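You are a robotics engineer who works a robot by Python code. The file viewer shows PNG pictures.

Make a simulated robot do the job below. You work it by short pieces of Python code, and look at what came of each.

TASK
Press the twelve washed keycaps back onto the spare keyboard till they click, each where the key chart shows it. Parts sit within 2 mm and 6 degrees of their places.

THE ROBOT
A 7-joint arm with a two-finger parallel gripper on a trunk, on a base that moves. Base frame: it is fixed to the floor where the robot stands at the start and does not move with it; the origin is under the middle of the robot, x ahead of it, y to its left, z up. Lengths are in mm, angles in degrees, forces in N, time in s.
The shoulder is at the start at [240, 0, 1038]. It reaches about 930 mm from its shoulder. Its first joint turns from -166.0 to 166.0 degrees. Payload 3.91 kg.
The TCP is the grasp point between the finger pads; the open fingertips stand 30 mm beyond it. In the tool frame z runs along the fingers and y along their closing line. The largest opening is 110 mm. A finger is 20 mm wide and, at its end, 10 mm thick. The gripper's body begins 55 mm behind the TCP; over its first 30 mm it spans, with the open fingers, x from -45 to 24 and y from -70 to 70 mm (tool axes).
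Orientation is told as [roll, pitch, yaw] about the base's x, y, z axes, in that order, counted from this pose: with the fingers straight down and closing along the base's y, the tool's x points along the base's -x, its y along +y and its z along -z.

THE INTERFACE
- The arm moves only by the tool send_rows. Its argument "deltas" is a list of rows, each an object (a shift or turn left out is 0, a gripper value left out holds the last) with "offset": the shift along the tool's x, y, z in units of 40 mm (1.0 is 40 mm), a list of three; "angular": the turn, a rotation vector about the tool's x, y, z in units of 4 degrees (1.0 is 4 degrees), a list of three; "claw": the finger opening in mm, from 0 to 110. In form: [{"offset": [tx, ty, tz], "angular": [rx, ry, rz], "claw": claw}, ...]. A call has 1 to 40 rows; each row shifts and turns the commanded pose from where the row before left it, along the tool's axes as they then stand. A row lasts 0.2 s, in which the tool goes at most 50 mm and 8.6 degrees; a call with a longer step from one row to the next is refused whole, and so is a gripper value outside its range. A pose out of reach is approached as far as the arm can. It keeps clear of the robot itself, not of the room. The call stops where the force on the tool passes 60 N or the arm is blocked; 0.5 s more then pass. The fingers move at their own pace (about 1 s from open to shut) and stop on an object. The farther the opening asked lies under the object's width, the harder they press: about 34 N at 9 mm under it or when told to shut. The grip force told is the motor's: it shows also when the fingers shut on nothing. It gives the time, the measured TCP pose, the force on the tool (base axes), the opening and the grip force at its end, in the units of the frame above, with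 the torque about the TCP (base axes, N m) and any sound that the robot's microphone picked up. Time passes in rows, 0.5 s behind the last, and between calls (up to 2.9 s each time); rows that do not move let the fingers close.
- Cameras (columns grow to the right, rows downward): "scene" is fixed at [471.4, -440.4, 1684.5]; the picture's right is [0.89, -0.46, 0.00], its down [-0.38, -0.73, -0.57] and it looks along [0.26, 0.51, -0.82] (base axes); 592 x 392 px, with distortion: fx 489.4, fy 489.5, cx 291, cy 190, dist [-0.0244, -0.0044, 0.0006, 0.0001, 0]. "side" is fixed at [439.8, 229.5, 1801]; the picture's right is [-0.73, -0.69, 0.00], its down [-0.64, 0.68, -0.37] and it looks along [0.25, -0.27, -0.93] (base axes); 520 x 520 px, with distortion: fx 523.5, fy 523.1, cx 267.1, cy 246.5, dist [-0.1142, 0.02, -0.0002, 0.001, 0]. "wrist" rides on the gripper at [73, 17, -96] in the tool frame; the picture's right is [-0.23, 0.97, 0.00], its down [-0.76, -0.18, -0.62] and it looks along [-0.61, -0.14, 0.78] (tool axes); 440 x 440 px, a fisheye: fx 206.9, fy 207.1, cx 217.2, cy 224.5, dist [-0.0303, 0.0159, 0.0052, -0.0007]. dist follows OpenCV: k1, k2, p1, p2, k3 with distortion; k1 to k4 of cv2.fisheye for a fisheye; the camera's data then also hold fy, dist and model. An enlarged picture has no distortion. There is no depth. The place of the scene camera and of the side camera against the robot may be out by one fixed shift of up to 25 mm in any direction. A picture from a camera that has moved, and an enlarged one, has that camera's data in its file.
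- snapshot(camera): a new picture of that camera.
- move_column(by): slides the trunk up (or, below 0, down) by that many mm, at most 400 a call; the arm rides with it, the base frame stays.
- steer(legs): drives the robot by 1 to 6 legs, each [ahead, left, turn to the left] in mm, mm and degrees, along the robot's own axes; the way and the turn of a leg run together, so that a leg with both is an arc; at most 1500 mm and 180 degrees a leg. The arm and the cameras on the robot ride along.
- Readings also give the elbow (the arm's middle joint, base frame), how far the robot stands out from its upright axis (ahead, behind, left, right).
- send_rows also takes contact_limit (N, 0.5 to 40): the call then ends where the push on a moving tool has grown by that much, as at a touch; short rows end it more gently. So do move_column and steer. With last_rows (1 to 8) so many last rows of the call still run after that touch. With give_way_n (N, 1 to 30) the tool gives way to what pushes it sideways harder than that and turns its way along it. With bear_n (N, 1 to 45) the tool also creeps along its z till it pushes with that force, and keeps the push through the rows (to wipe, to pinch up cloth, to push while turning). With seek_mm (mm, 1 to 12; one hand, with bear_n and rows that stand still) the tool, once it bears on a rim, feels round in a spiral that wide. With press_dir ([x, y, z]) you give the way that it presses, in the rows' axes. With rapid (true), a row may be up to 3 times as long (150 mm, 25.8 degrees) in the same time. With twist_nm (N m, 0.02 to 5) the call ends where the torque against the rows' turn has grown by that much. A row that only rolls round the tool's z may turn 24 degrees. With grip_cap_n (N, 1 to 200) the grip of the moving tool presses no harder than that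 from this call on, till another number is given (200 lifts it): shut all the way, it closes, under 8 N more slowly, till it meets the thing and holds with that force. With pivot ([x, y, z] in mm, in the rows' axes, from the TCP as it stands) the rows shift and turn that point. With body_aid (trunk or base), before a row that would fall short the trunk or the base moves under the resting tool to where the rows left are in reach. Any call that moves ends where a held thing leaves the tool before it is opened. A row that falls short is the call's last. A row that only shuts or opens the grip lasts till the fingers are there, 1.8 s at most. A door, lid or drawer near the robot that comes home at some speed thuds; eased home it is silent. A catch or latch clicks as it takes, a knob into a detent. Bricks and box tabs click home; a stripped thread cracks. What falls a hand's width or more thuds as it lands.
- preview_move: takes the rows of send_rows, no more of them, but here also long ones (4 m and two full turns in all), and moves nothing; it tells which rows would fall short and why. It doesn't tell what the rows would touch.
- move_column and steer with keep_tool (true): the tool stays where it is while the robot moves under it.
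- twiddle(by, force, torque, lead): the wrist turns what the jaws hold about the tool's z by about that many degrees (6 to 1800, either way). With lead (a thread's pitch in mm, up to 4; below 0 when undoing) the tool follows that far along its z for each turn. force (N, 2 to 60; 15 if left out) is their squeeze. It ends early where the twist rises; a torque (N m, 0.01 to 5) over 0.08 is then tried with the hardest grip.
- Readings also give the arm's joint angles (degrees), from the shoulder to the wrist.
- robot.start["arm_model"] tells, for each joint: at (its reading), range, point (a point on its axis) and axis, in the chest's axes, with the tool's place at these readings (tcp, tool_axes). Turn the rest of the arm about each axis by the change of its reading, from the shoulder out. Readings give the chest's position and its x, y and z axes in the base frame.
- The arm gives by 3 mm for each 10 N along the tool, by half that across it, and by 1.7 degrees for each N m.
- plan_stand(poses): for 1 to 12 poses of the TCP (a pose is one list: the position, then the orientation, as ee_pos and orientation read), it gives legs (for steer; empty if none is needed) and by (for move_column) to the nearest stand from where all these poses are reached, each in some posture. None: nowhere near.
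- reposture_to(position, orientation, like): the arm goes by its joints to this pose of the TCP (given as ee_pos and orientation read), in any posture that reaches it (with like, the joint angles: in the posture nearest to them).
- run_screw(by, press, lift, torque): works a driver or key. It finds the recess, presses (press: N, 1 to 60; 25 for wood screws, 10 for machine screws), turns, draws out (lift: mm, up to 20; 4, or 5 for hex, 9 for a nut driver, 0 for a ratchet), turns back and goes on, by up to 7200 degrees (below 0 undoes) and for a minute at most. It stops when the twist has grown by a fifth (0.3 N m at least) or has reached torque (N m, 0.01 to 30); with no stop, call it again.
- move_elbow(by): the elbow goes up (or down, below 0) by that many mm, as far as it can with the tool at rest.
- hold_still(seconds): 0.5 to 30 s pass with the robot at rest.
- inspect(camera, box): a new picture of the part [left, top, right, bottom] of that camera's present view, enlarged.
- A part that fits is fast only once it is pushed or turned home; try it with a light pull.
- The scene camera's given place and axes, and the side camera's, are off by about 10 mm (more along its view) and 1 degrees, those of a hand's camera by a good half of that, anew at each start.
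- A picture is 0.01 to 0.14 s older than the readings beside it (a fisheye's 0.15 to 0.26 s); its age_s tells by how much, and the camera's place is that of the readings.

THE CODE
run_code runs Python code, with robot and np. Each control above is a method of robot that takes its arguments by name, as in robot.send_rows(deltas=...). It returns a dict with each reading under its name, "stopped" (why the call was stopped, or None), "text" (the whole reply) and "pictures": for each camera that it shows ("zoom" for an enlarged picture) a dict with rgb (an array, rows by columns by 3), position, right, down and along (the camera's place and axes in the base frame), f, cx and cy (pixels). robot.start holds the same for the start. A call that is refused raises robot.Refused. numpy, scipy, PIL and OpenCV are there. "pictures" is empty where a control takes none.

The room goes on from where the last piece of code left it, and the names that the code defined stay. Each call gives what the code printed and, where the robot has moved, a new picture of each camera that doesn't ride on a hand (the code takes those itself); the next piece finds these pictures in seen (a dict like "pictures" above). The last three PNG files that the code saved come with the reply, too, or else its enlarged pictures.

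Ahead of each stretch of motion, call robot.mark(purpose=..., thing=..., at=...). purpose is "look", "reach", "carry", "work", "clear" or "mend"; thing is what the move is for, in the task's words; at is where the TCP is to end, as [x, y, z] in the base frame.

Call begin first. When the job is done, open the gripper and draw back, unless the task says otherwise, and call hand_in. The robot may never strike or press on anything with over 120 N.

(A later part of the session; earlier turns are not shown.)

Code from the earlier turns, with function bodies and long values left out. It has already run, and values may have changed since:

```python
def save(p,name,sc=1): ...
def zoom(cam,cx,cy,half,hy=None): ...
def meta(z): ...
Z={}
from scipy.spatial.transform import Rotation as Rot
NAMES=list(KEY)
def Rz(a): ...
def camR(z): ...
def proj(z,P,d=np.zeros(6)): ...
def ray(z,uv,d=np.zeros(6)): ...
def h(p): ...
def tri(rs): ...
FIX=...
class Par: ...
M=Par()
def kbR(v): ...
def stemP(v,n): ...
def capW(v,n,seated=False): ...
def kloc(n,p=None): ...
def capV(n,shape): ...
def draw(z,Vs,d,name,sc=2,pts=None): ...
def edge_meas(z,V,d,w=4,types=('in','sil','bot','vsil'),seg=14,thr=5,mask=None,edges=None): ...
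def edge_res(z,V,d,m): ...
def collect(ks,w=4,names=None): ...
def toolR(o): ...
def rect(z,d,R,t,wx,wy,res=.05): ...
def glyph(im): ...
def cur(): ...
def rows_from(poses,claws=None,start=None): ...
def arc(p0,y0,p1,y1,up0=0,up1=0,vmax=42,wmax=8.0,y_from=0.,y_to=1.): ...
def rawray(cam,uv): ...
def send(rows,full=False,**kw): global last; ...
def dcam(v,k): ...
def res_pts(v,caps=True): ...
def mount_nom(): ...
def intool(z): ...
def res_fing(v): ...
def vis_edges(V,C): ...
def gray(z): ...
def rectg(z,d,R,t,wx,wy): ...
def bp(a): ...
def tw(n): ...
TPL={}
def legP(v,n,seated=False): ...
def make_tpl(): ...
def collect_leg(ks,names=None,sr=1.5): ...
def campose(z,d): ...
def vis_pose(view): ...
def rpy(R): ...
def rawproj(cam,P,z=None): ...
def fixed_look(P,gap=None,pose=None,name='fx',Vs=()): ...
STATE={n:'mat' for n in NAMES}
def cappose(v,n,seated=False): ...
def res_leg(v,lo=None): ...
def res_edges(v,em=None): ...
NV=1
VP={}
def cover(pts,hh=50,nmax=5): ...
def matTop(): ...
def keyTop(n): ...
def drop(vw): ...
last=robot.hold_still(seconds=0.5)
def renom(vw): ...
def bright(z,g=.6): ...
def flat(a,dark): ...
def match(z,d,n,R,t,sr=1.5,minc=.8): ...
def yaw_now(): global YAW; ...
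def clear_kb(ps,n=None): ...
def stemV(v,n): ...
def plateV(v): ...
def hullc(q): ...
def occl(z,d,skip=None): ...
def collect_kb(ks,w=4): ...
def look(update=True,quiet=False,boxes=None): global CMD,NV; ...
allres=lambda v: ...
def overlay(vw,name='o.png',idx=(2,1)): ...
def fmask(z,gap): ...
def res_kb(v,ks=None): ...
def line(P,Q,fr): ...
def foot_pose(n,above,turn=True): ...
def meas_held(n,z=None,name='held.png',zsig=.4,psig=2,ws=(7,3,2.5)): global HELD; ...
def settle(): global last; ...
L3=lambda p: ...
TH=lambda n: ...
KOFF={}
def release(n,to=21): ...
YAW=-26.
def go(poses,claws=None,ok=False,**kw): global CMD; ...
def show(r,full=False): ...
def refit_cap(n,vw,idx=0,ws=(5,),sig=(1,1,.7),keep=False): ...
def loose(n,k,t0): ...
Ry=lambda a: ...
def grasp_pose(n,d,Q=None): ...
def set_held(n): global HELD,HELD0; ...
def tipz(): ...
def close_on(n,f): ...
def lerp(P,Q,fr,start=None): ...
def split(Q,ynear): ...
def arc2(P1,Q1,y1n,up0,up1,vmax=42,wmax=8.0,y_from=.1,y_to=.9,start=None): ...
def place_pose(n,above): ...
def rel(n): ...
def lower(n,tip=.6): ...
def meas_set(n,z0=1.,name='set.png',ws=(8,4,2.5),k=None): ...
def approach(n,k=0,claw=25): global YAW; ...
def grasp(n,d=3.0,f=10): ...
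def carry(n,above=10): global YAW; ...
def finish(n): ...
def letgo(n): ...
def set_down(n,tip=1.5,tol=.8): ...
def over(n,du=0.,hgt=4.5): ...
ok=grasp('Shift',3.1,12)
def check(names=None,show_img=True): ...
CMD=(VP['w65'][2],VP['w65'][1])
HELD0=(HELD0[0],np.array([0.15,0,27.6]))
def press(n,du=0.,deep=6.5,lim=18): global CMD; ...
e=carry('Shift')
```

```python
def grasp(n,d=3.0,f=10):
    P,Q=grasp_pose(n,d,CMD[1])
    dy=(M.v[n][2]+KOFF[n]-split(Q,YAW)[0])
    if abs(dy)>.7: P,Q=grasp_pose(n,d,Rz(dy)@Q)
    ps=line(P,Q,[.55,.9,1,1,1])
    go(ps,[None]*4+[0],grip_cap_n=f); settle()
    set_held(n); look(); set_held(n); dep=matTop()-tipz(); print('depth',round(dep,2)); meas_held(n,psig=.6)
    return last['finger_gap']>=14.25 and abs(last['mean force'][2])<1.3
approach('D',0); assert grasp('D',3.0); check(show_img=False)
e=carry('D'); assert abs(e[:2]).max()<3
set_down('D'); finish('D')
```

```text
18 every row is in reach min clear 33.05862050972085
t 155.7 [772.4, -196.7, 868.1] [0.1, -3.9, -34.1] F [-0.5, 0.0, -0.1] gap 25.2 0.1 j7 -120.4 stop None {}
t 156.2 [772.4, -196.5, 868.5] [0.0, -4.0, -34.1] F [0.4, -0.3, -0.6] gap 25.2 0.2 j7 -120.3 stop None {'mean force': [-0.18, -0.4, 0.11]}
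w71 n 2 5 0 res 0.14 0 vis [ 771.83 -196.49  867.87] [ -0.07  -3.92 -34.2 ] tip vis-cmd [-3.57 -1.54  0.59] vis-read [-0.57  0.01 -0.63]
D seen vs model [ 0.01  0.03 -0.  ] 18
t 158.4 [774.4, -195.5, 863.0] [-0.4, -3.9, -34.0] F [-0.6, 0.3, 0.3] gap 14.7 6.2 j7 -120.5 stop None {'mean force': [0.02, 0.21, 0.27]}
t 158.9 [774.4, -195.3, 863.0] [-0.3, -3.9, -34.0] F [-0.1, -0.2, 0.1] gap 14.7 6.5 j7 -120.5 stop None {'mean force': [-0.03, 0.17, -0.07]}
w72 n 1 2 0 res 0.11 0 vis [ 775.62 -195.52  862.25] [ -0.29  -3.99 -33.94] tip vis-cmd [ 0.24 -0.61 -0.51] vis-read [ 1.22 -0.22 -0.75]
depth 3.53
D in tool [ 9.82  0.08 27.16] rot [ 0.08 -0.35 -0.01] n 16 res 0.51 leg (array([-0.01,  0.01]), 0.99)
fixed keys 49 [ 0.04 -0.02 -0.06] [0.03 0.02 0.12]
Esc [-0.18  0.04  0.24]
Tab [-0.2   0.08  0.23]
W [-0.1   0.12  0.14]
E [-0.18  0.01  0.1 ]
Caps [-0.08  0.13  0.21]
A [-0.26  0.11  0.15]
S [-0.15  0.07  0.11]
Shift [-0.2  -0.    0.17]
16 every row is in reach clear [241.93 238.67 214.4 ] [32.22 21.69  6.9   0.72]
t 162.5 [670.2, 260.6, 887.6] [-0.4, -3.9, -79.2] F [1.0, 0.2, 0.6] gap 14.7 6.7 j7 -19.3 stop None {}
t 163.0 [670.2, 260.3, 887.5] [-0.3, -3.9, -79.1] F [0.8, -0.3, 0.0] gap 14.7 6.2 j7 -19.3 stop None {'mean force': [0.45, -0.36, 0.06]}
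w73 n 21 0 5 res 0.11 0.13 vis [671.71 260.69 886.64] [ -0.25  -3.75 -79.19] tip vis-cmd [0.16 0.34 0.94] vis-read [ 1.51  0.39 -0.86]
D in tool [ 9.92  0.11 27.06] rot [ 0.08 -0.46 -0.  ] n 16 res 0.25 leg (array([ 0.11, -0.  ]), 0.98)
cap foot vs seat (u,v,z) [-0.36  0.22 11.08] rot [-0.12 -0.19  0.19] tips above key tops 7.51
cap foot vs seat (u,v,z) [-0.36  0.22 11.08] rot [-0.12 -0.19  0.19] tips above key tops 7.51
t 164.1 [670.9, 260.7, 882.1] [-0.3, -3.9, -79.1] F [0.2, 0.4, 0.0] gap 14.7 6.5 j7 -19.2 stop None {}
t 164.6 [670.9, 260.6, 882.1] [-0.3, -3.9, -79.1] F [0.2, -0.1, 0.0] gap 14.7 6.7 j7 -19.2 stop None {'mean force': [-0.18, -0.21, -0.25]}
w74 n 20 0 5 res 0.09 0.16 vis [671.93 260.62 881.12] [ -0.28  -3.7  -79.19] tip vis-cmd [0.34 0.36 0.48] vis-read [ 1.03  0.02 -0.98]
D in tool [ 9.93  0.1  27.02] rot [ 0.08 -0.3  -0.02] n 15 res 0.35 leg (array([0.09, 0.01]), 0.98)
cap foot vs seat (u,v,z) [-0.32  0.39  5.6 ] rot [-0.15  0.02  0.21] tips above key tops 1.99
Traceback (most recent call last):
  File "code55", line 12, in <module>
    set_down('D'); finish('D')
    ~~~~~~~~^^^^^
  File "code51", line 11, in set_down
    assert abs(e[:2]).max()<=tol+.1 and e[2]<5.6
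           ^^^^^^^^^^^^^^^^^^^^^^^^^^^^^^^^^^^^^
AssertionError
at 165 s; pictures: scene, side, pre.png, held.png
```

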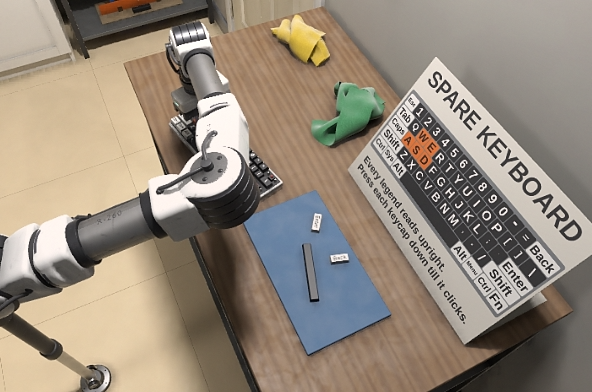

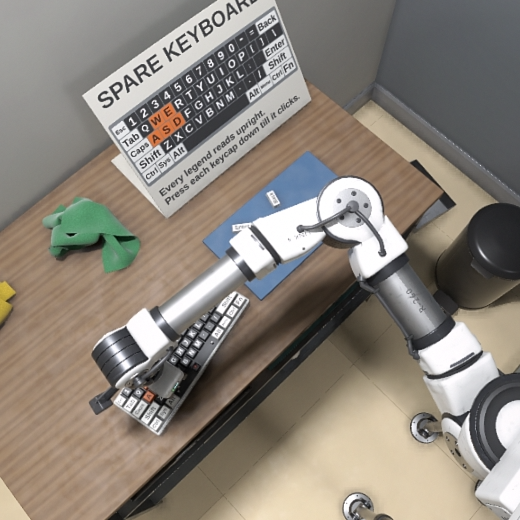

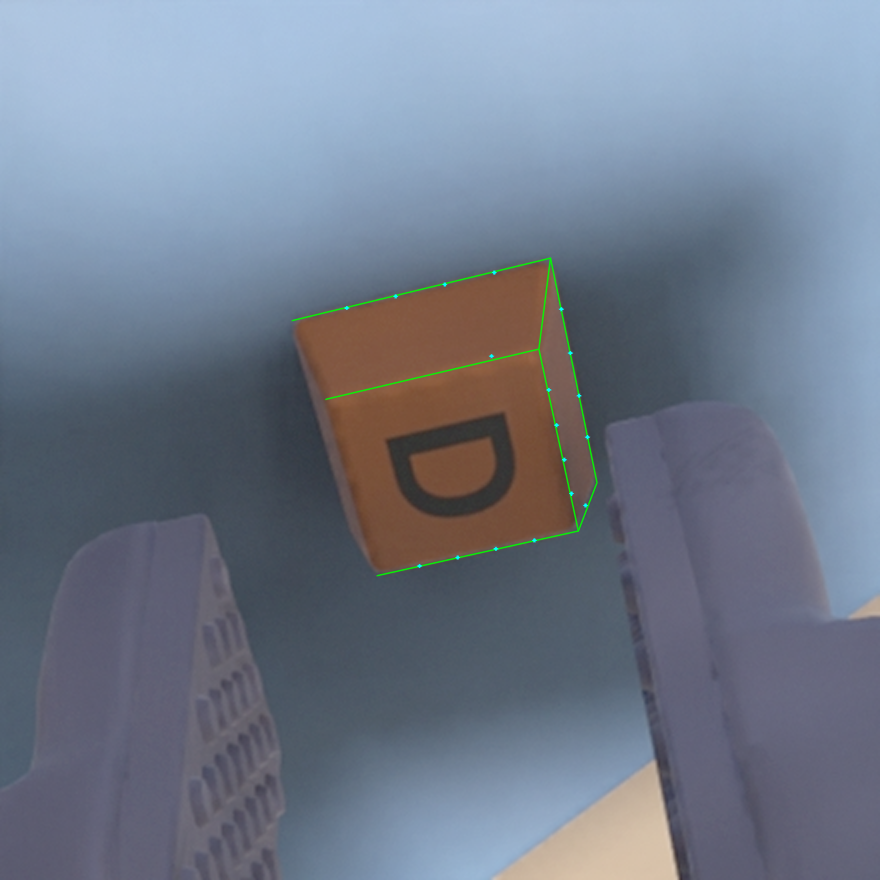

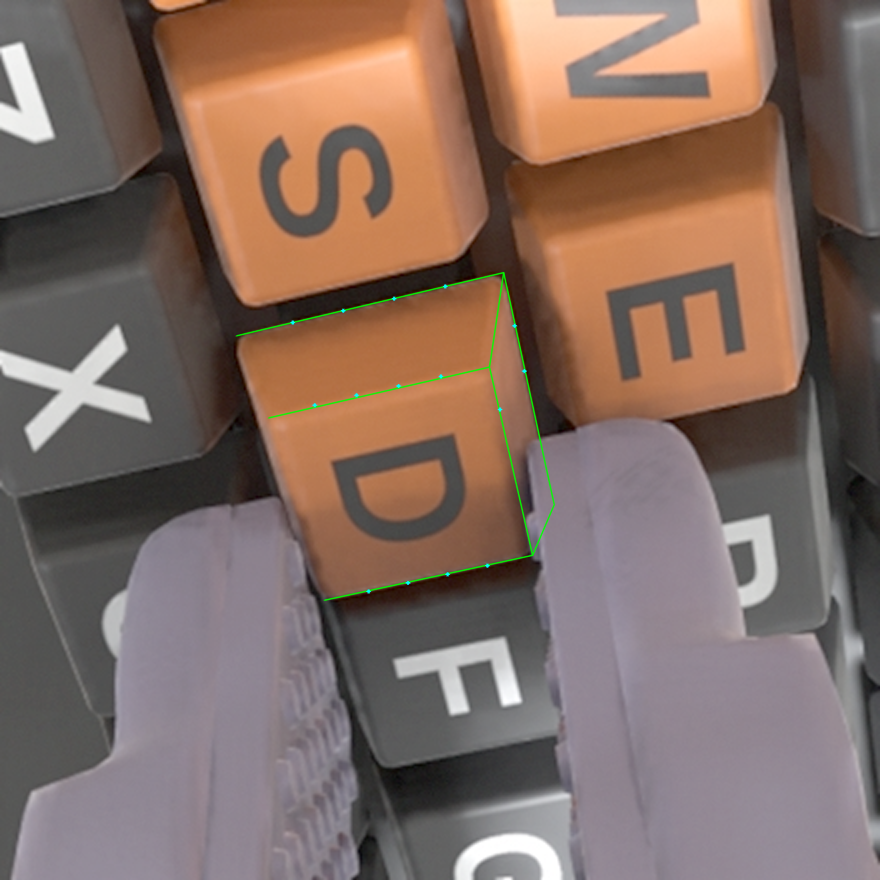

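```python
x=letgo('D'); assert x[2]<2.2 and abs(x[3:]).max()<3.5
finish('D')
```

```text
t 165.2 [670.9, 260.6, 882.2] [-0.3, -3.9, -79.1] F [-0.4, -0.5, 0.2] gap 20.0 0.1 j7 -19.2 stop None {'mean force': [-0.08, 0.08, 0.0]}
w75 n 22 0 4 res 0.1 0.26 vis [671.96 260.63 881.18] [ -0.31  -3.73 -79.19] tip vis-cmd [ 0.01 -0.02  0.06] vis-read [ 1.06  0.03 -1.02]
D on stem: u,v,z [-0.1  -0.37  1.21] rot [ 0.   -1.25 -0.11] n 12 leg 0.98
t 166.7 [668.2, 268.6, 882.9] [0.1, 0.0, -79.0] F [-0.5, -0.1, 1.3] gap 0.0 0.1 j7 -19.1 stop None {}
w76 n 15 0 10 res 0.08 0.08 vis [669.83 268.3  882.6 ] [  0.25   0.06 -79.07] tip vis-cmd [-0.08  0.12 -0.46] vis-read [ 1.63 -0.3  -0.3 ]
t 168.3 [669.3, 268.7, 880.1] [0.2, -0.1, -79.1] F [0.9, -1.0, 15.2] gap 0.0 8.0 j7 -19.1 stop None {'heard': 'snap'}
w77 n 17 0 11 res 0.13 0.15 vis [669.67 268.43 879.1 ] [  0.4    0.05 -79.08] tip vis-cmd [-0.16  0.25  7.04] vis-read [ 0.37 -0.27 -1.  ]
tips above key tops 0.53 lateral [-0.28 -0.12]
at 168 s; pictures: scene, side, set.png
```

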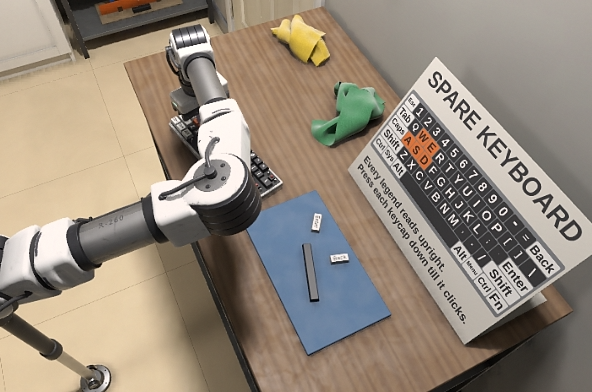

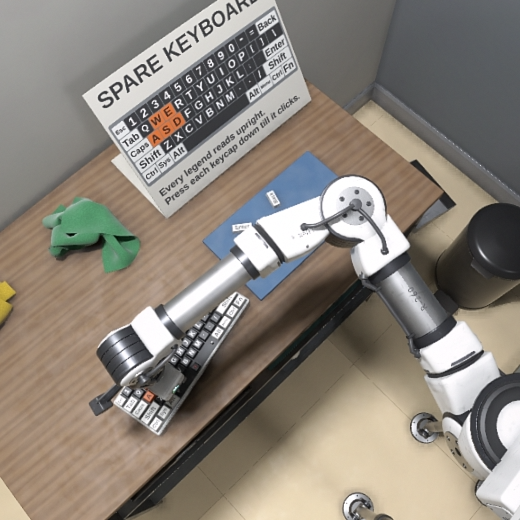

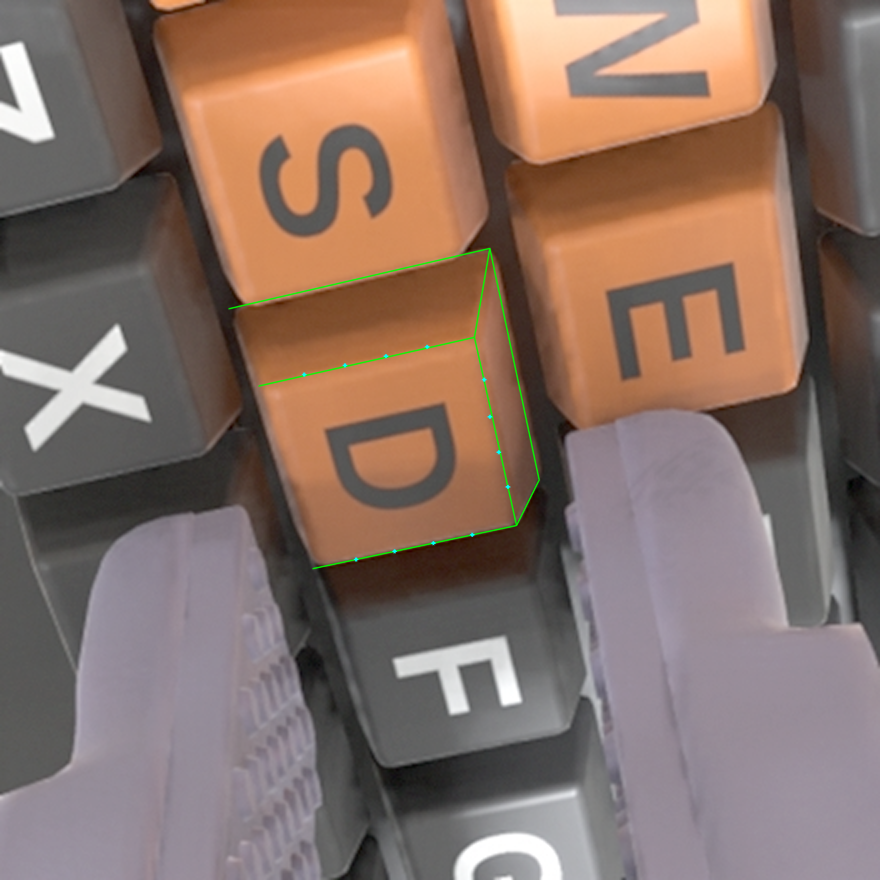

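```python
approach('Back',0,27); assert grasp('Back',2.9,12)
e=carry('Back')
```

```text
15 every row is in reach min clear 34.961650891293125
t 171.7 [771.7, -132.2, 869.4] [-0.2, 0.5, -19.6] F [0.2, -0.7, 0.1] gap 27.2 0.0 j7 -128.2 stop None {}
t 172.2 [771.7, -132.0, 869.6] [-0.2, 0.5, -19.7] F [-0.6, -0.3, -1.1] gap 27.2 0.0 j7 -128.2 stop None {'mean force': [-0.12, -0.1, -0.53]}
w78 n 2 3 0 res 0.12 0 vis [ 770.67 -132.95  868.76] [ -0.27   0.54 -19.81] tip vis-cmd [-2.47 -1.73  2.08] vis-read [-1.03 -0.95 -0.84]
Back seen vs model [-0.02 -0.09 -0.14] 21
t 174.4 [774.0, -130.4, 862.6] [-0.2, 0.5, -19.7] F [0.2, -0.2, 0.2] gap 15.4 9.3 j7 -128.1 stop None {'mean force': [-0.05, 0.02, -0.01]}
t 174.9 [774.0, -130.4, 862.6] [-0.2, 0.5, -19.7] F [-0.5, 0.3, -1.4] gap 15.4 9.6 j7 -128.1 stop None {'mean force': [-0.26, 0.18, 0.13]}
w79 n 1 1 0 res 0.15 0 vis [ 773.85 -130.68  861.32] [ -0.19   0.51 -19.64] tip vis-cmd [ 0.77  0.58 -0.97] vis-read [-0.15 -0.28 -1.28]
depth 3.95
Back in tool [ 0.33 -0.1  26.83] rot [-0.01 -0.56 -0.06] n 13 res 0.77 leg (array([-0.02,  0.02]), 0.99)
13 every row is in reach clear [174.62 173.51 160.55] [34.21 21.49  6.41  0.6 ]
t 177.9 [743.1, 93.5, 885.4] [0.1, 0.4, -78.9] F [-0.1, 0.4, -0.4] gap 15.3 10.3 j7 -41.1 stop None {}
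t 178.4 [743.0, 93.4, 885.5] [0.1, 0.4, -78.8] F [0.1, -0.5, -0.2] gap 15.3 9.9 j7 -41.2 stop None {'mean force': [-0.11, -0.36, -0.28]}
w80 n 45 0 8 res 0.1 0.15 vis [743.34  93.29 884.6 ] [  0.27   0.58 -78.92] tip vis-cmd [ 0.7   0.84 -0.29] vis-read [ 0.34 -0.11 -0.9 ]
Back in tool [ 0.3  -0.09 26.85] rot [-0.01 -0.51  0.01] n 13 res 0.32 leg (array([-0.01,  0.  ]), 0.99)
cap foot vs seat (u,v,z) [-0.58  0.89  9.69] rot [ 0.4  -0.41  0.17] tips above key tops 5.79
at 178 s; pictures: scene, side, pre.png, held.png
```

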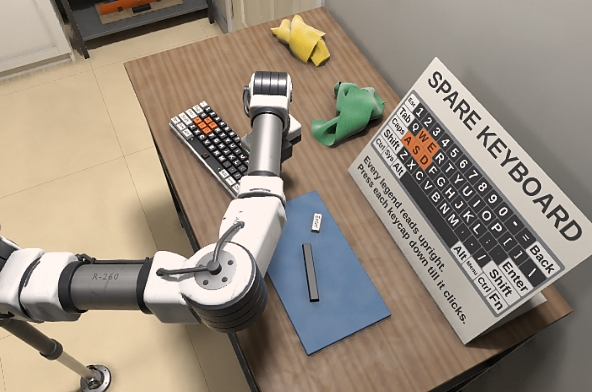

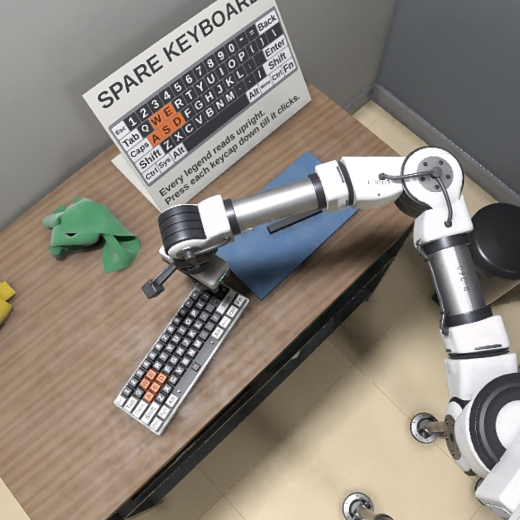

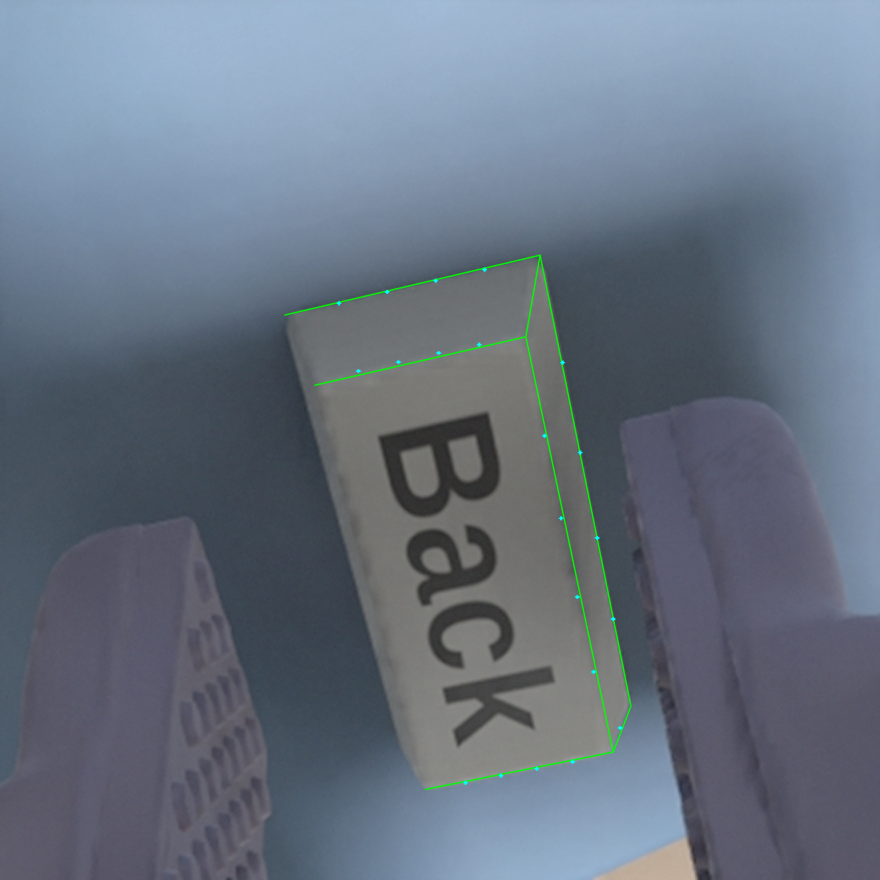

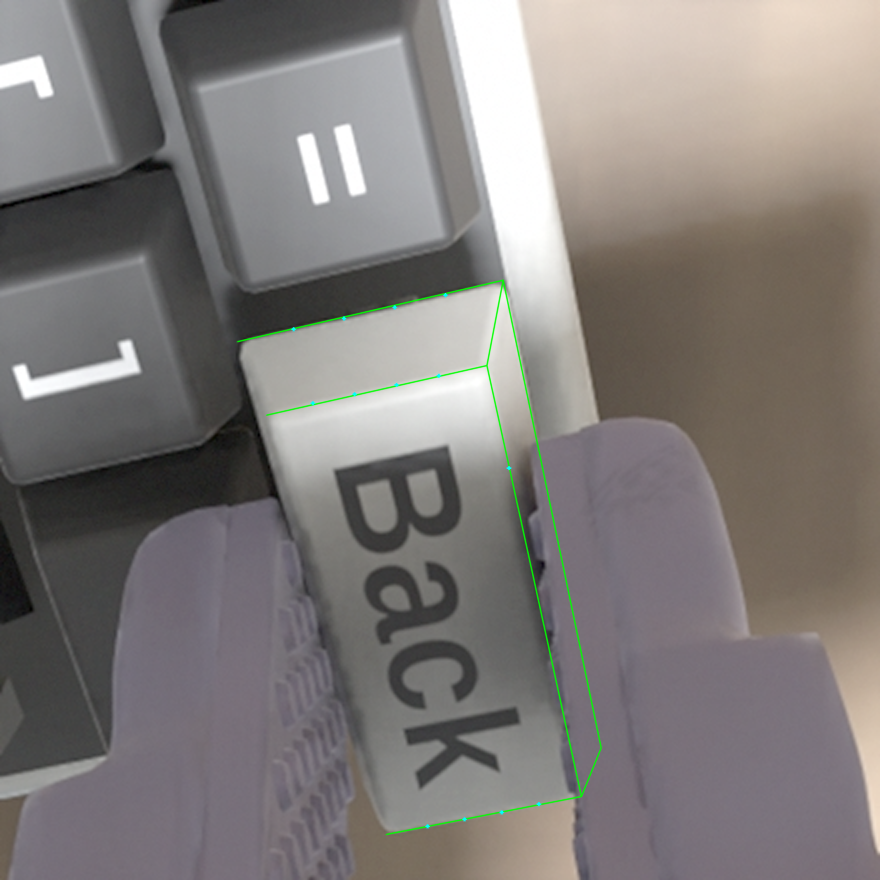

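```python
def set_down(n,tip=1.4,tol=.8):
    e=lower(n,tip)
    for i in range(2):
        if abs(e[:2]).max()<=tol: break
        t=tipz()-keyTop(n)[2]
        go([foot_pose(n,e[2]-max(0,t-tip),False)]*2); settle(); look(); meas_held(n,psig=.6); e=rel(n)
    assert abs(e[:2]).max()<=tol+.1 and e[2]<6.1
    x=letgo(n)
    assert x[2]<2.2 and abs(x[3:]).max()<3.5
    return x
set_down('Back',1.3,.7); finish('Back')
approach('Space',0,27)
save(robot.snapshot(camera='wrist')['pictures']['wrist'],'w.png',2)
```

```text
cap foot vs seat (u,v,z) [-0.58  0.89  9.69] rot [ 0.4  -0.41  0.17] tips above key tops 5.79
t 179.4 [742.6, 93.3, 881.7] [0.0, 0.4, -78.8] F [0.0, 0.2, 0.4] gap 15.3 9.8 j7 -41.2 stop None {}
t 179.9 [742.5, 93.4, 881.8] [0.1, 0.4, -78.8] F [0.4, 0.6, 0.3] gap 15.3 9.8 j7 -41.2 stop None {'mean force': [0.13, -0.23, -0.14]}
w81 n 39 0 8 res 0.06 0.17 vis [742.82  92.21 879.93] [  0.27   0.54 -78.91] tip vis-cmd [ 0.24 -0.37 -0.17] vis-read [ 0.32 -1.19 -1.87]
Back in tool [ 0.3  -0.09 26.82] rot [-0.03 -0.44  0.02] n 13 res 0.49 leg (array([-0.02,  0.  ]), 0.99)
cap foot vs seat (u,v,z) [0.4  0.17 5.05] rot [ 0.41 -0.37  0.18] tips above key tops 1.13
t 180.5 [742.6, 93.2, 881.8] [0.0, 0.2, -79.4] F [-0.2, -0.9, 0.4] gap 19.9 0.0 j7 -40.8 stop None {'mean force': [-0.11, -0.16, 0.12]}
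w82 n 49 0 16 res 0.1 0.1 vis [742.95  92.39 879.81] [  0.01   0.22 -79.34] tip vis-cmd [ 0.01 -0.02 -0.13] vis-read [ 0.35 -0.81 -1.99]
Back on stem: u,v,z [-0.04  0.28  1.36] rot [ 0.55 -0.56  0.56] n 12 leg 0.97
t 182.0 [742.1, 93.4, 884.9] [0.0, 0.2, -78.9] F [0.1, 1.3, -0.5] gap 6.6 0.0 j7 -41.2 stop None {}
w83 n 42 0 9 res 0.08 0.07 vis [742.43  92.52 883.12] [  0.12   0.37 -78.91] tip vis-cmd [-0.14 -0.32 -0.09] vis-read [ 0.33 -0.88 -1.78]
t 183.7 [742.9, 94.6, 880.8] [0.2, 0.2, -78.9] F [-0.2, -1.2, 14.5] gap 0.1 2.1 j7 -41.0 stop None {'heard': 'snap'}
w84 n 37 0 5 res 0.07 0.3 vis [742.74  93.15 879.35] [  0.27   0.31 -78.92] tip vis-cmd [0.26 0.27 7.14] vis-read [-0.16 -1.45 -1.45]
tips above key tops 0.59 lateral [-0.22  0.3 ]
11 every row is in reach min clear 38.67641155740813
t 186.3 [709.8, -127.0, 867.3] [0.0, -0.3, -112.0] F [0.5, 0.6, -0.2] gap 27.1 0.0 j7 -30.8 stop None {}
t 186.8 [709.8, -126.7, 867.5] [0.0, -0.3, -112.0] F [0.3, 0.2, 0.0] gap 27.1 0.1 j7 -30.8 stop None {'mean force': [0.33, -0.13, -0.15]}
w85 n 1 3 0 res 0.13 0 vis [ 710.44 -128.04  866.51] [   0.04   -0.25 -112.  ] tip vis-cmd [-0.61  0.43 -0.17] vis-read [ 0.64 -1.34 -0.99]
Space seen vs model [-0.05  0.02  0.45] 13
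at 187 s; pictures: scene, side, set.png, pre.png, w.png
```

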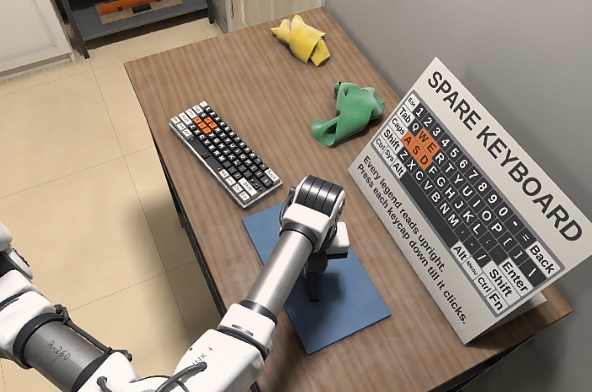

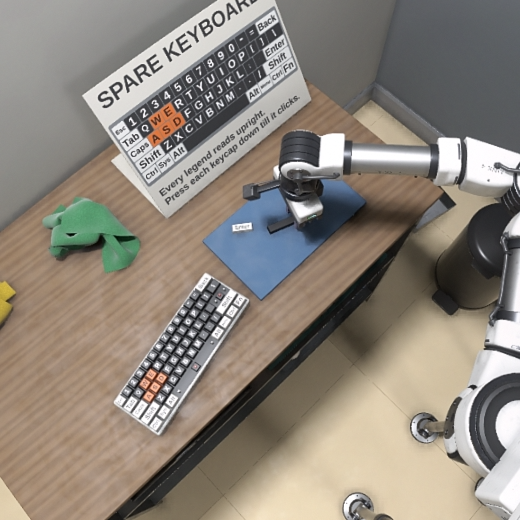

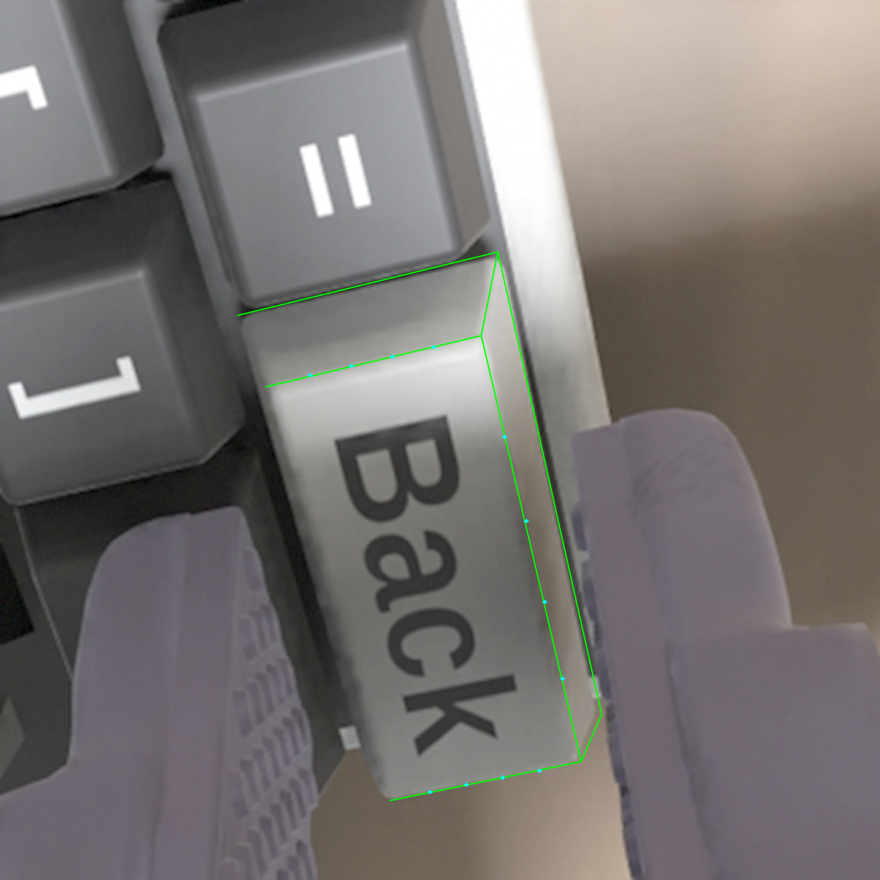

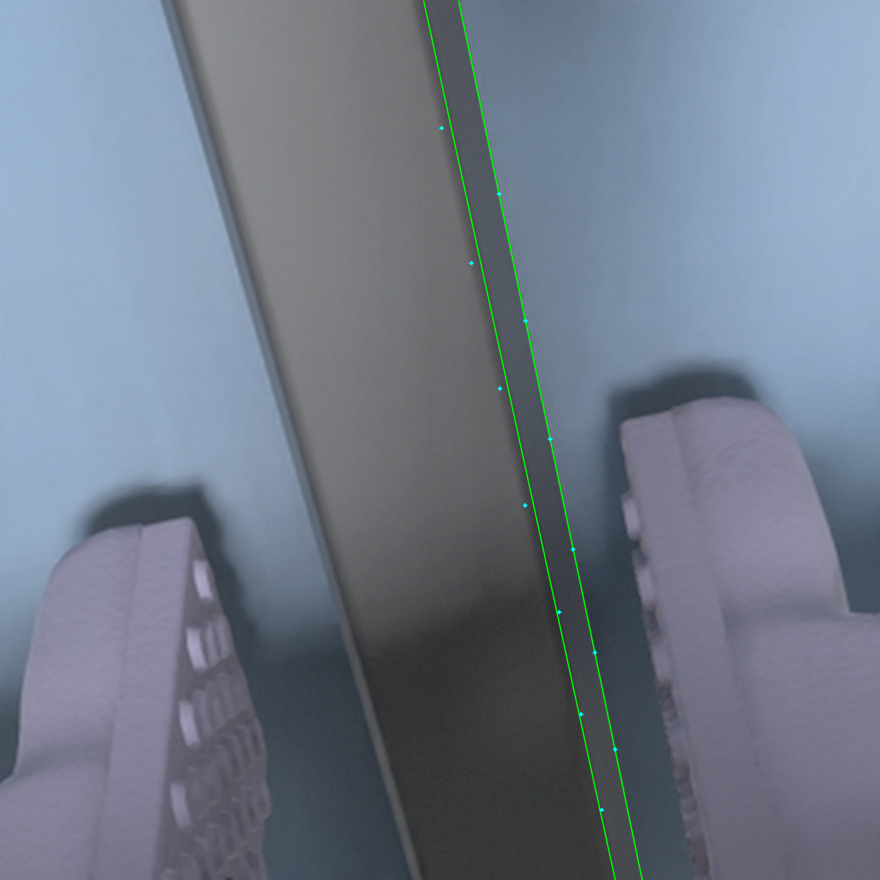

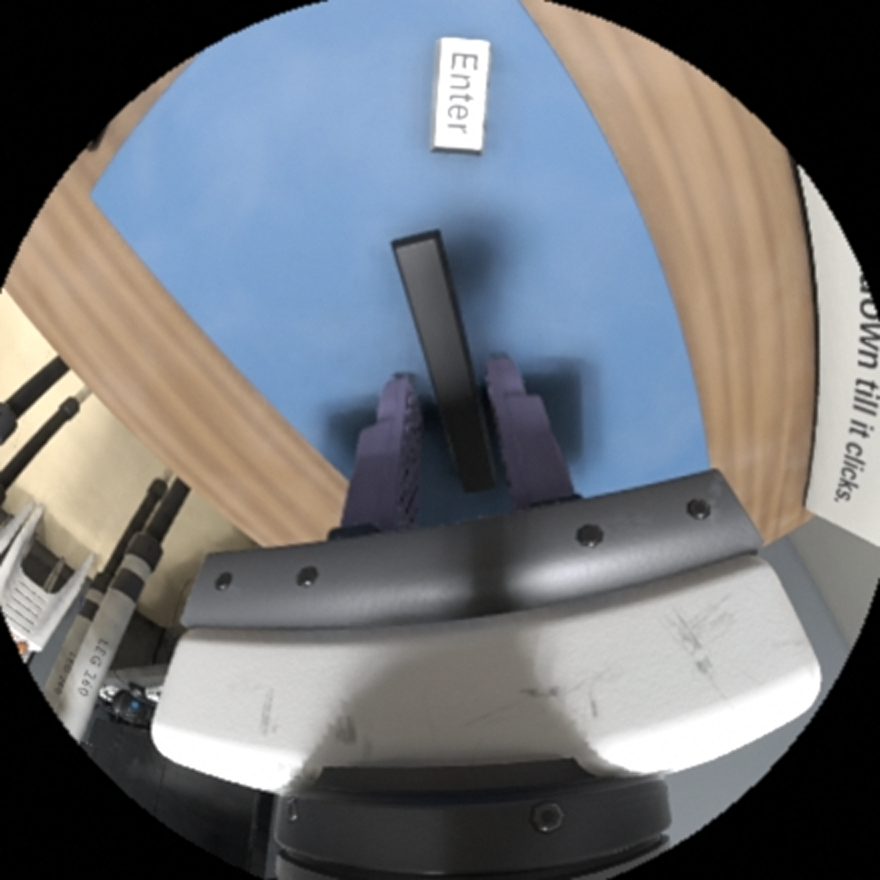

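```python
SB=[(226,184,37),(210,140,37),(236,228,37)]
vw=look(boxes=SB+[(230,55,45)])
def sp_edges(V,C):
    E=[e for e in vis_edges(V,C) if e[2] in('bot','sil')]
    for i in range(4):
        if not any(e[0] in(i,i+4) for e in E): E.append((i+4,(i+1)%4+4,'bot'))
    return E
def meas_space(ws=(7,3,2),sig=(1.5,.4,.4,.3,.5,.6),keep=True,thr=2.5):
    global HELD
    n='Space'; ys=[]
    for i in range(3):
        z=Z['w%d_%d'%(NV,i)]; y=bright(intool(z)); y['mask']=fmask(z,z['gap']); ys.append(y)
    R0_,t0=HELD0; H=Par(); H.add('x',np.zeros(6),sig); C,_=ray(ys[0],(0,0),M.v['w'])
    pose=lambda v:(Rot.from_rotvec(np.radians(v['x'][3:])).as_matrix()@R0_,t0+v['x'][:3])
    VV=lambda v:capV(n,M.v['shape'])@pose(v)[0].T+pose(v)[1]
    for w in ws:
        ms=[edge_meas(y,VV(H.v),M.v['w'],w=w,thr=thr,mask=y['mask'],edges=sp_edges(VV(H.v),C)) for y in ys]
        f=lambda v:np.concatenate([edge_res(y,VV(v),M.v['w'],m)/1. for y,m in zip(ys,ms) if len(m)])
        H.solve(f,['x'],loss='cauchy' if w<5 else 'soft')
    if keep: HELD=pose(H.v)
    print('Space in tool',pose(H.v)[1],'chg',H.v['x'],'sd',H.sd['x'],'n',[len(m) for m in ms],'res',round(np.median(abs(f(H.v))),2))
    V=capV(n,M.v['shape'])@HELD[0].T+HELD[1]
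    save(np.hstack([draw(ys[i],[V],M.v['w'],None,pts=ms[i][:,3:5] if len(ms[i]) else None)[:,140:760] for i in(1,0,2)]),'sp.png')
n='Space'; P,Q=grasp_pose(n,3.1,CMD[1]); ps=line(P,Q,[.55,.9,1,1,1])
go(ps,[None]*4+[0],grip_cap_n=13); settle()
set_held(n); STATE[n]='mat'; look(boxes=SB+[(230,55,45)]); set_held(n); print('depth',matTop()-tipz()); meas_space()
```

```text
w86 n 1 3 0 res 0.03 0 vis [ 710.45 -128.11  867.03] [   0.03   -0.33 -111.96] tip vis-cmd [-0.02 -0.12  0.51] vis-read [ 0.65 -1.41 -0.47]
t 188.7 [711.1, -128.1, 862.7] [0.0, -0.3, -112.0] F [0.1, 0.0, 0.0] gap 14.5 10.8 j7 -30.8 stop None {'mean force': [-0.01, 0.03, -0.16]}
t 189.2 [711.1, -128.1, 862.7] [0.0, -0.3, -112.0] F [0.6, 0.5, 0.1] gap 14.5 11.1 j7 -30.8 stop None {'mean force': [0.2, -0.25, -0.16]}
w87 n 1 2 0 res 0.11 0 vis [ 711.14 -128.46  862.5 ] [   0.02   -0.32 -111.87] tip vis-cmd [ 0.06 -0.01  0.42] vis-read [ 0.04 -0.36 -0.2 ]
depth 2.737182896885315
Space in tool [ 0.02  0.16 27.68] chg [ 0.04  0.16 -0.28 -0.   -0.1  -0.54] sd [0.07 0.07 0.29 0.3  0.27 0.11] n [5, 10, 5] res 0.27
at 189 s; pictures: scene, side, sp.png
```

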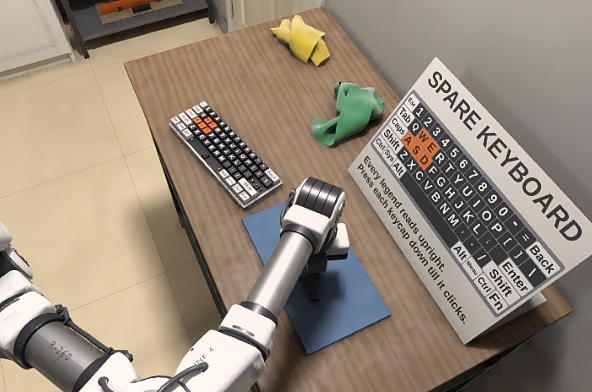

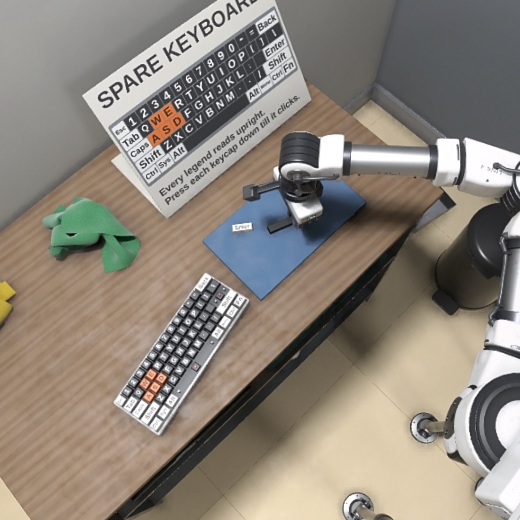

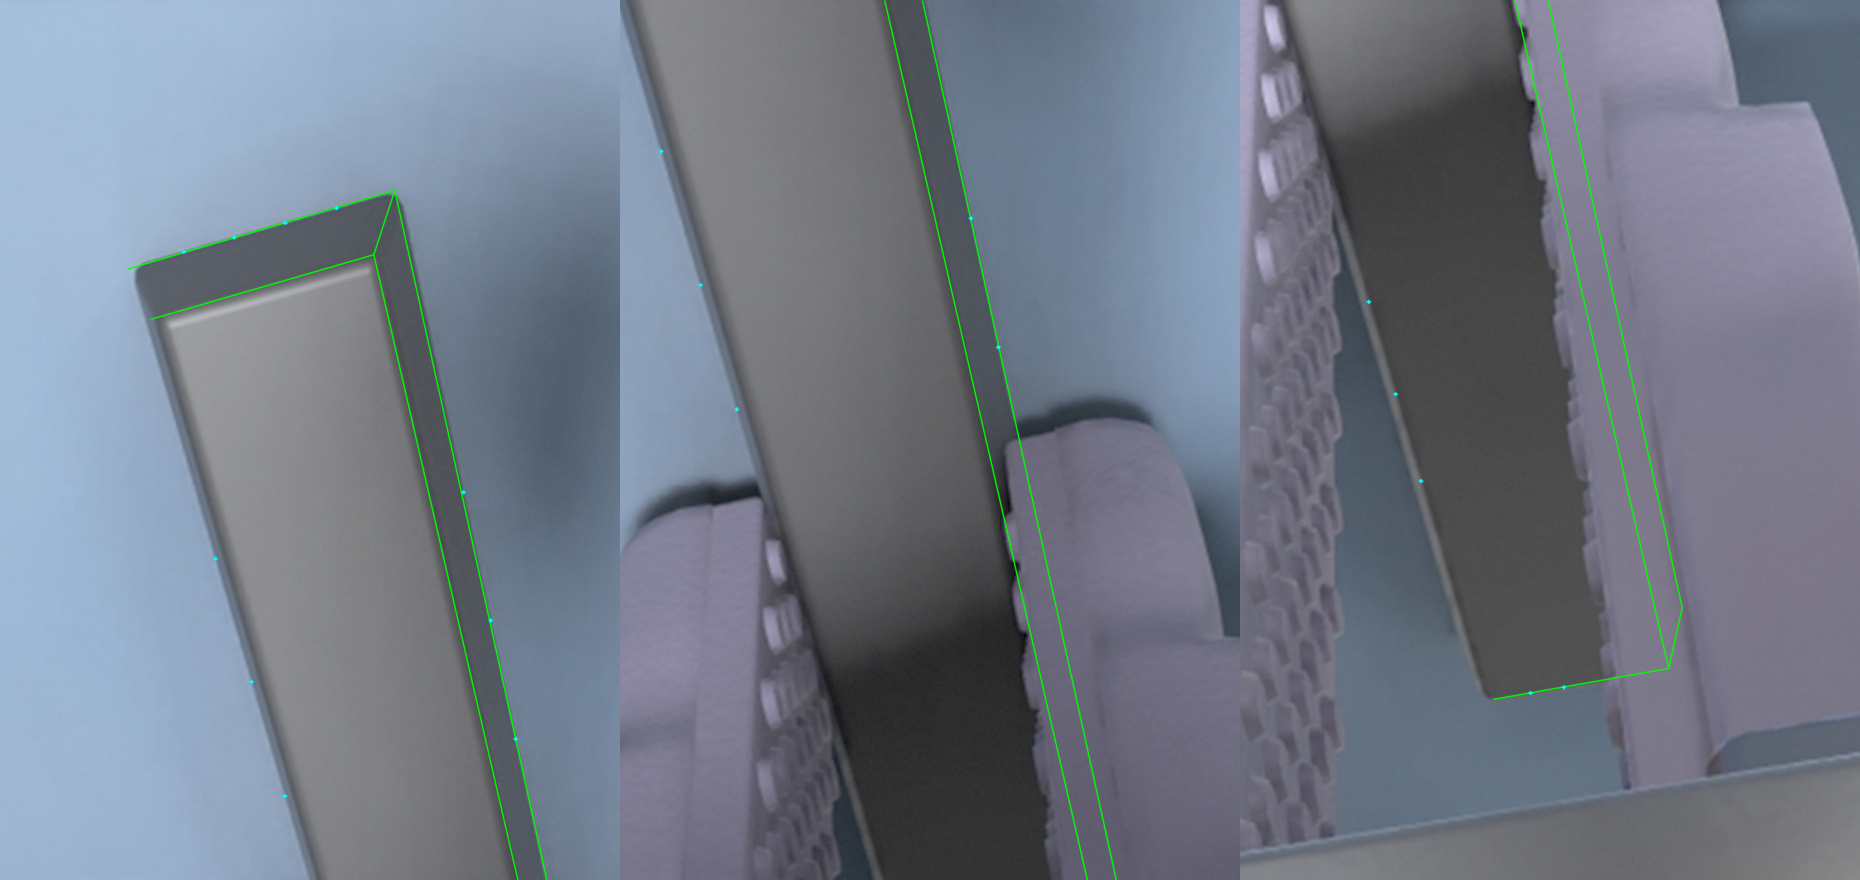

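```python
HELD=HELD0=(Rz(-.35)@HELD0[0],np.array([0.02,0.08,27.85]))
_meas_held=meas_held; _look=look
def meas_held(n,**kw):
    if n=='Space': meas_space(ws=(3,2),sig=(.5,.3,.3,.3,.5,.3),keep=False)
    else: _meas_held(n,**kw)
def look(update=True,quiet=False,boxes=None):
    if boxes is None and STATE['Space'] in('held','set'): boxes=SB+[(280,196,50),(270,110,50),(330,150,50),(200,70,45)]
    return _look(update,quiet,boxes)
e=carry('Space',11)
```

```text
14 every row is in reach clear [132.15 130.18 112.05] [34.   21.98  7.51  1.78]
t 192.4 [642.1, 213.4, 887.6] [0.1, -0.8, -79.6] F [0.9, -0.5, 0.6] gap 14.5 11.7 j7 -17.4 stop None {}
t 192.9 [642.1, 213.3, 887.6] [0.1, -0.8, -79.6] F [-0.2, 1.1, -0.4] gap 14.5 10.6 j7 -17.4 stop None {'mean force': [0.0, 0.36, 0.59]}
w88 n 44 0 0 res 0.08 0 vis [641.93 213.16 886.16] [  0.07  -0.54 -79.68] tip vis-cmd [-0.    0.99 -0.58] vis-read [-0.17 -0.14 -1.44]
Space in tool [ 0.09 -0.03 27.57] chg [ 0.07 -0.11 -0.28  0.06 -0.19  0.27] sd [0.07 0.08 0.24 0.3  0.24 0.1 ] n [5, 9, 4] res 0.32
cap foot vs seat (u,v,z) [-0.96  0.2  10.42] rot [-0.04 -0.19 -0.23] tips above key tops 7.53
at 193 s; pictures: scene, side, sp.png
```

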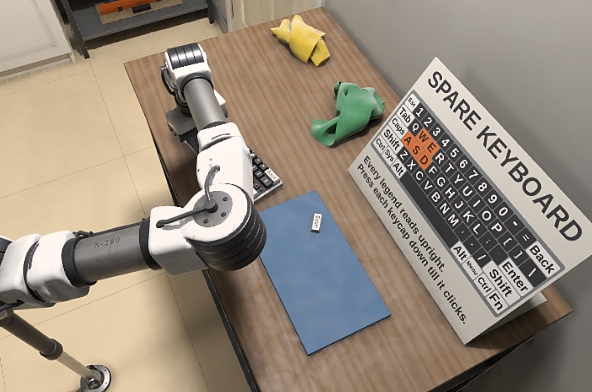

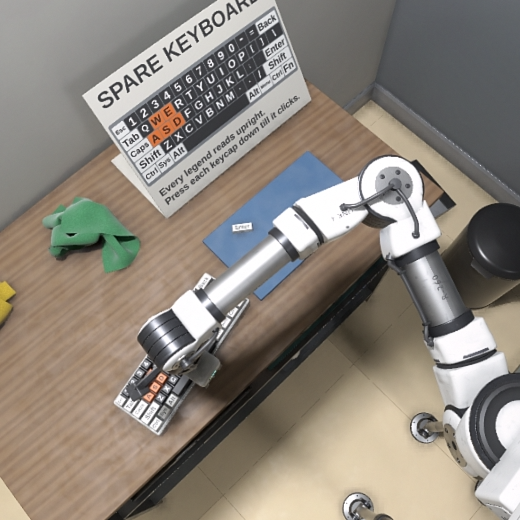

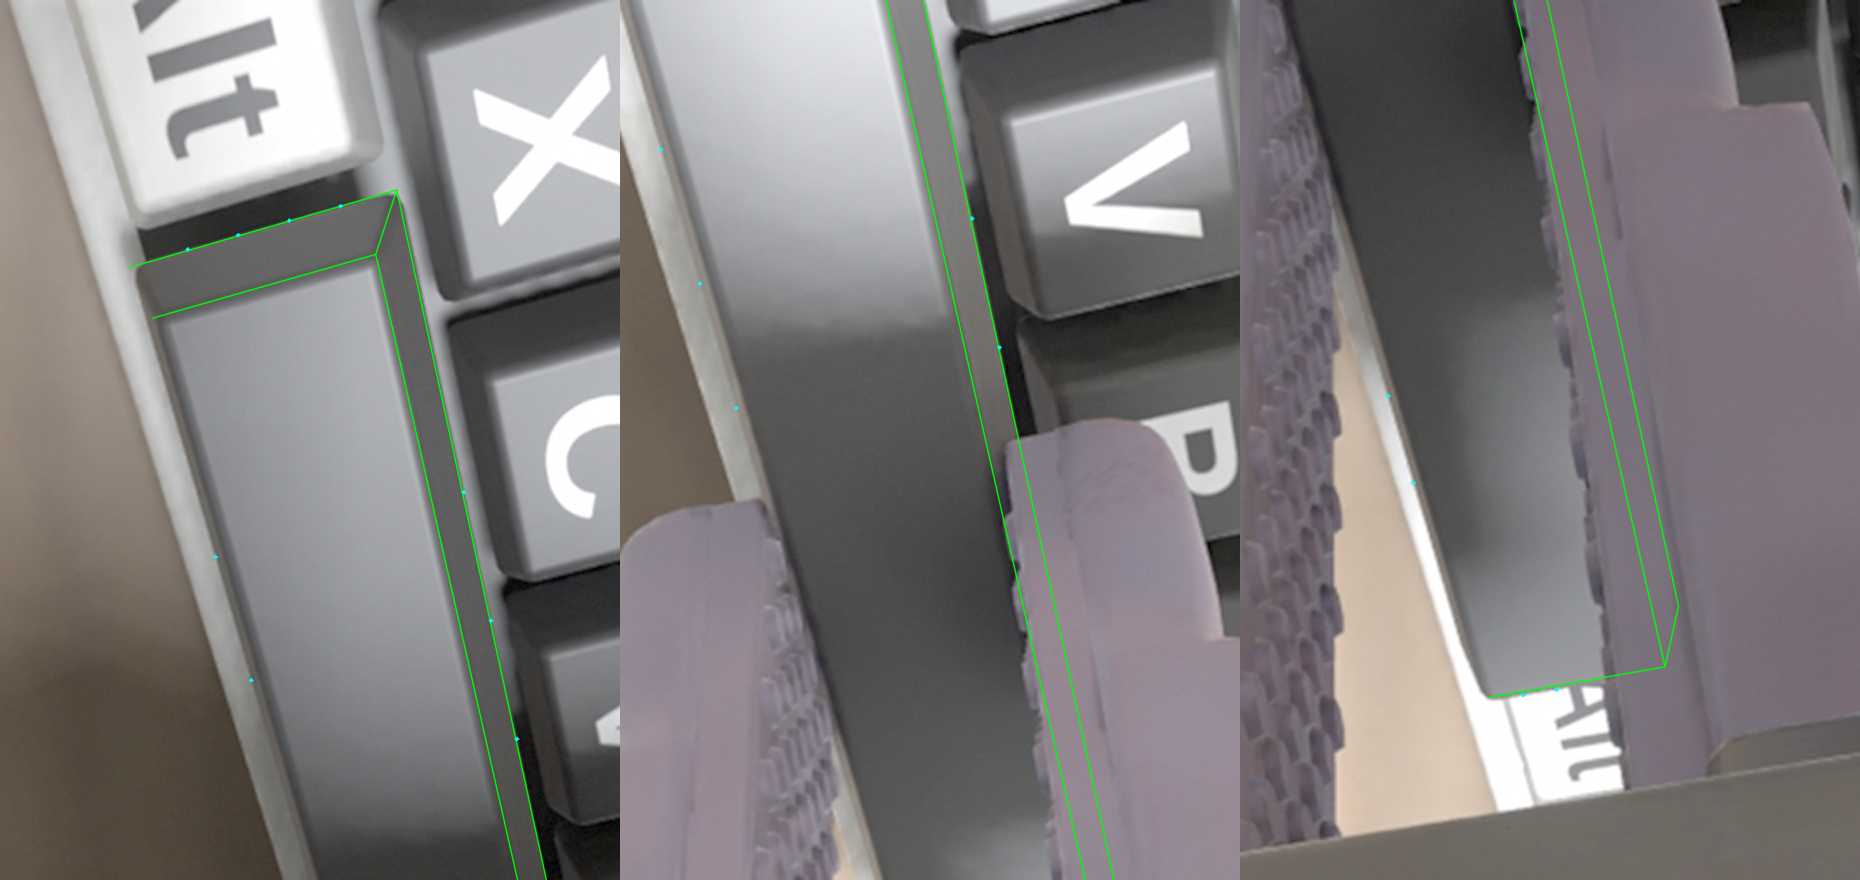

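```python
meas_space(ws=(3,2),sig=(.5,.3,.15,.3,.3,.3)); HELD0=HELD
n='Space'; e=rel(n); above=e[2]-(tipz()-keyTop(n)[2]-1.3)
go(line(*foot_pose(n,above,True),[.3,.65,.9,1]),contact_limit=3,ok=True)
settle(); look(); meas_held(n); e=rel(n)
```

```text
Space in tool [ 0.06 -0.05 27.73] chg [ 0.04 -0.13 -0.12  0.08 -0.26  0.26] sd [0.06 0.07 0.14 0.29 0.18 0.1 ] n [5, 9, 4] res 0.43
cap foot vs seat (u,v,z) [-0.97  0.06 10.53] rot [-0.11 -0.45 -0.5 ] tips above key tops 7.53
t 193.9 [641.3, 210.5, 881.7] [0.1, -0.7, -79.1] F [0.6, -0.4, 0.2] gap 14.5 11.4 j7 -17.9 stop None {}
t 194.4 [641.4, 210.5, 881.8] [0.1, -0.7, -79.1] F [0.6, 0.5, 0.3] gap 14.5 10.7 j7 -17.9 stop None {'mean force': [-0.07, -0.03, -0.14]}
w89 n 42 0 0 res 0.09 0 vis [642.39 211.42 880.15] [  0.06  -0.54 -79.19] tip vis-cmd [ 0.33 -0.78  0.22] vis-read [ 0.99  0.92 -1.65]
Space in tool [ 0.08 -0.03 27.58] chg [ 0.02  0.02 -0.15  0.03  0.05  0.07] sd [0.07 0.08 0.25 0.3  0.24 0.1 ] n [3, 9, 4] res 0.13
cap foot vs seat (u,v,z) [0.82 0.18 4.52] rot [-0.11 -0.45 -0.  ] tips above key tops 1.52
at 194 s; pictures: scene, side, sp.png
```

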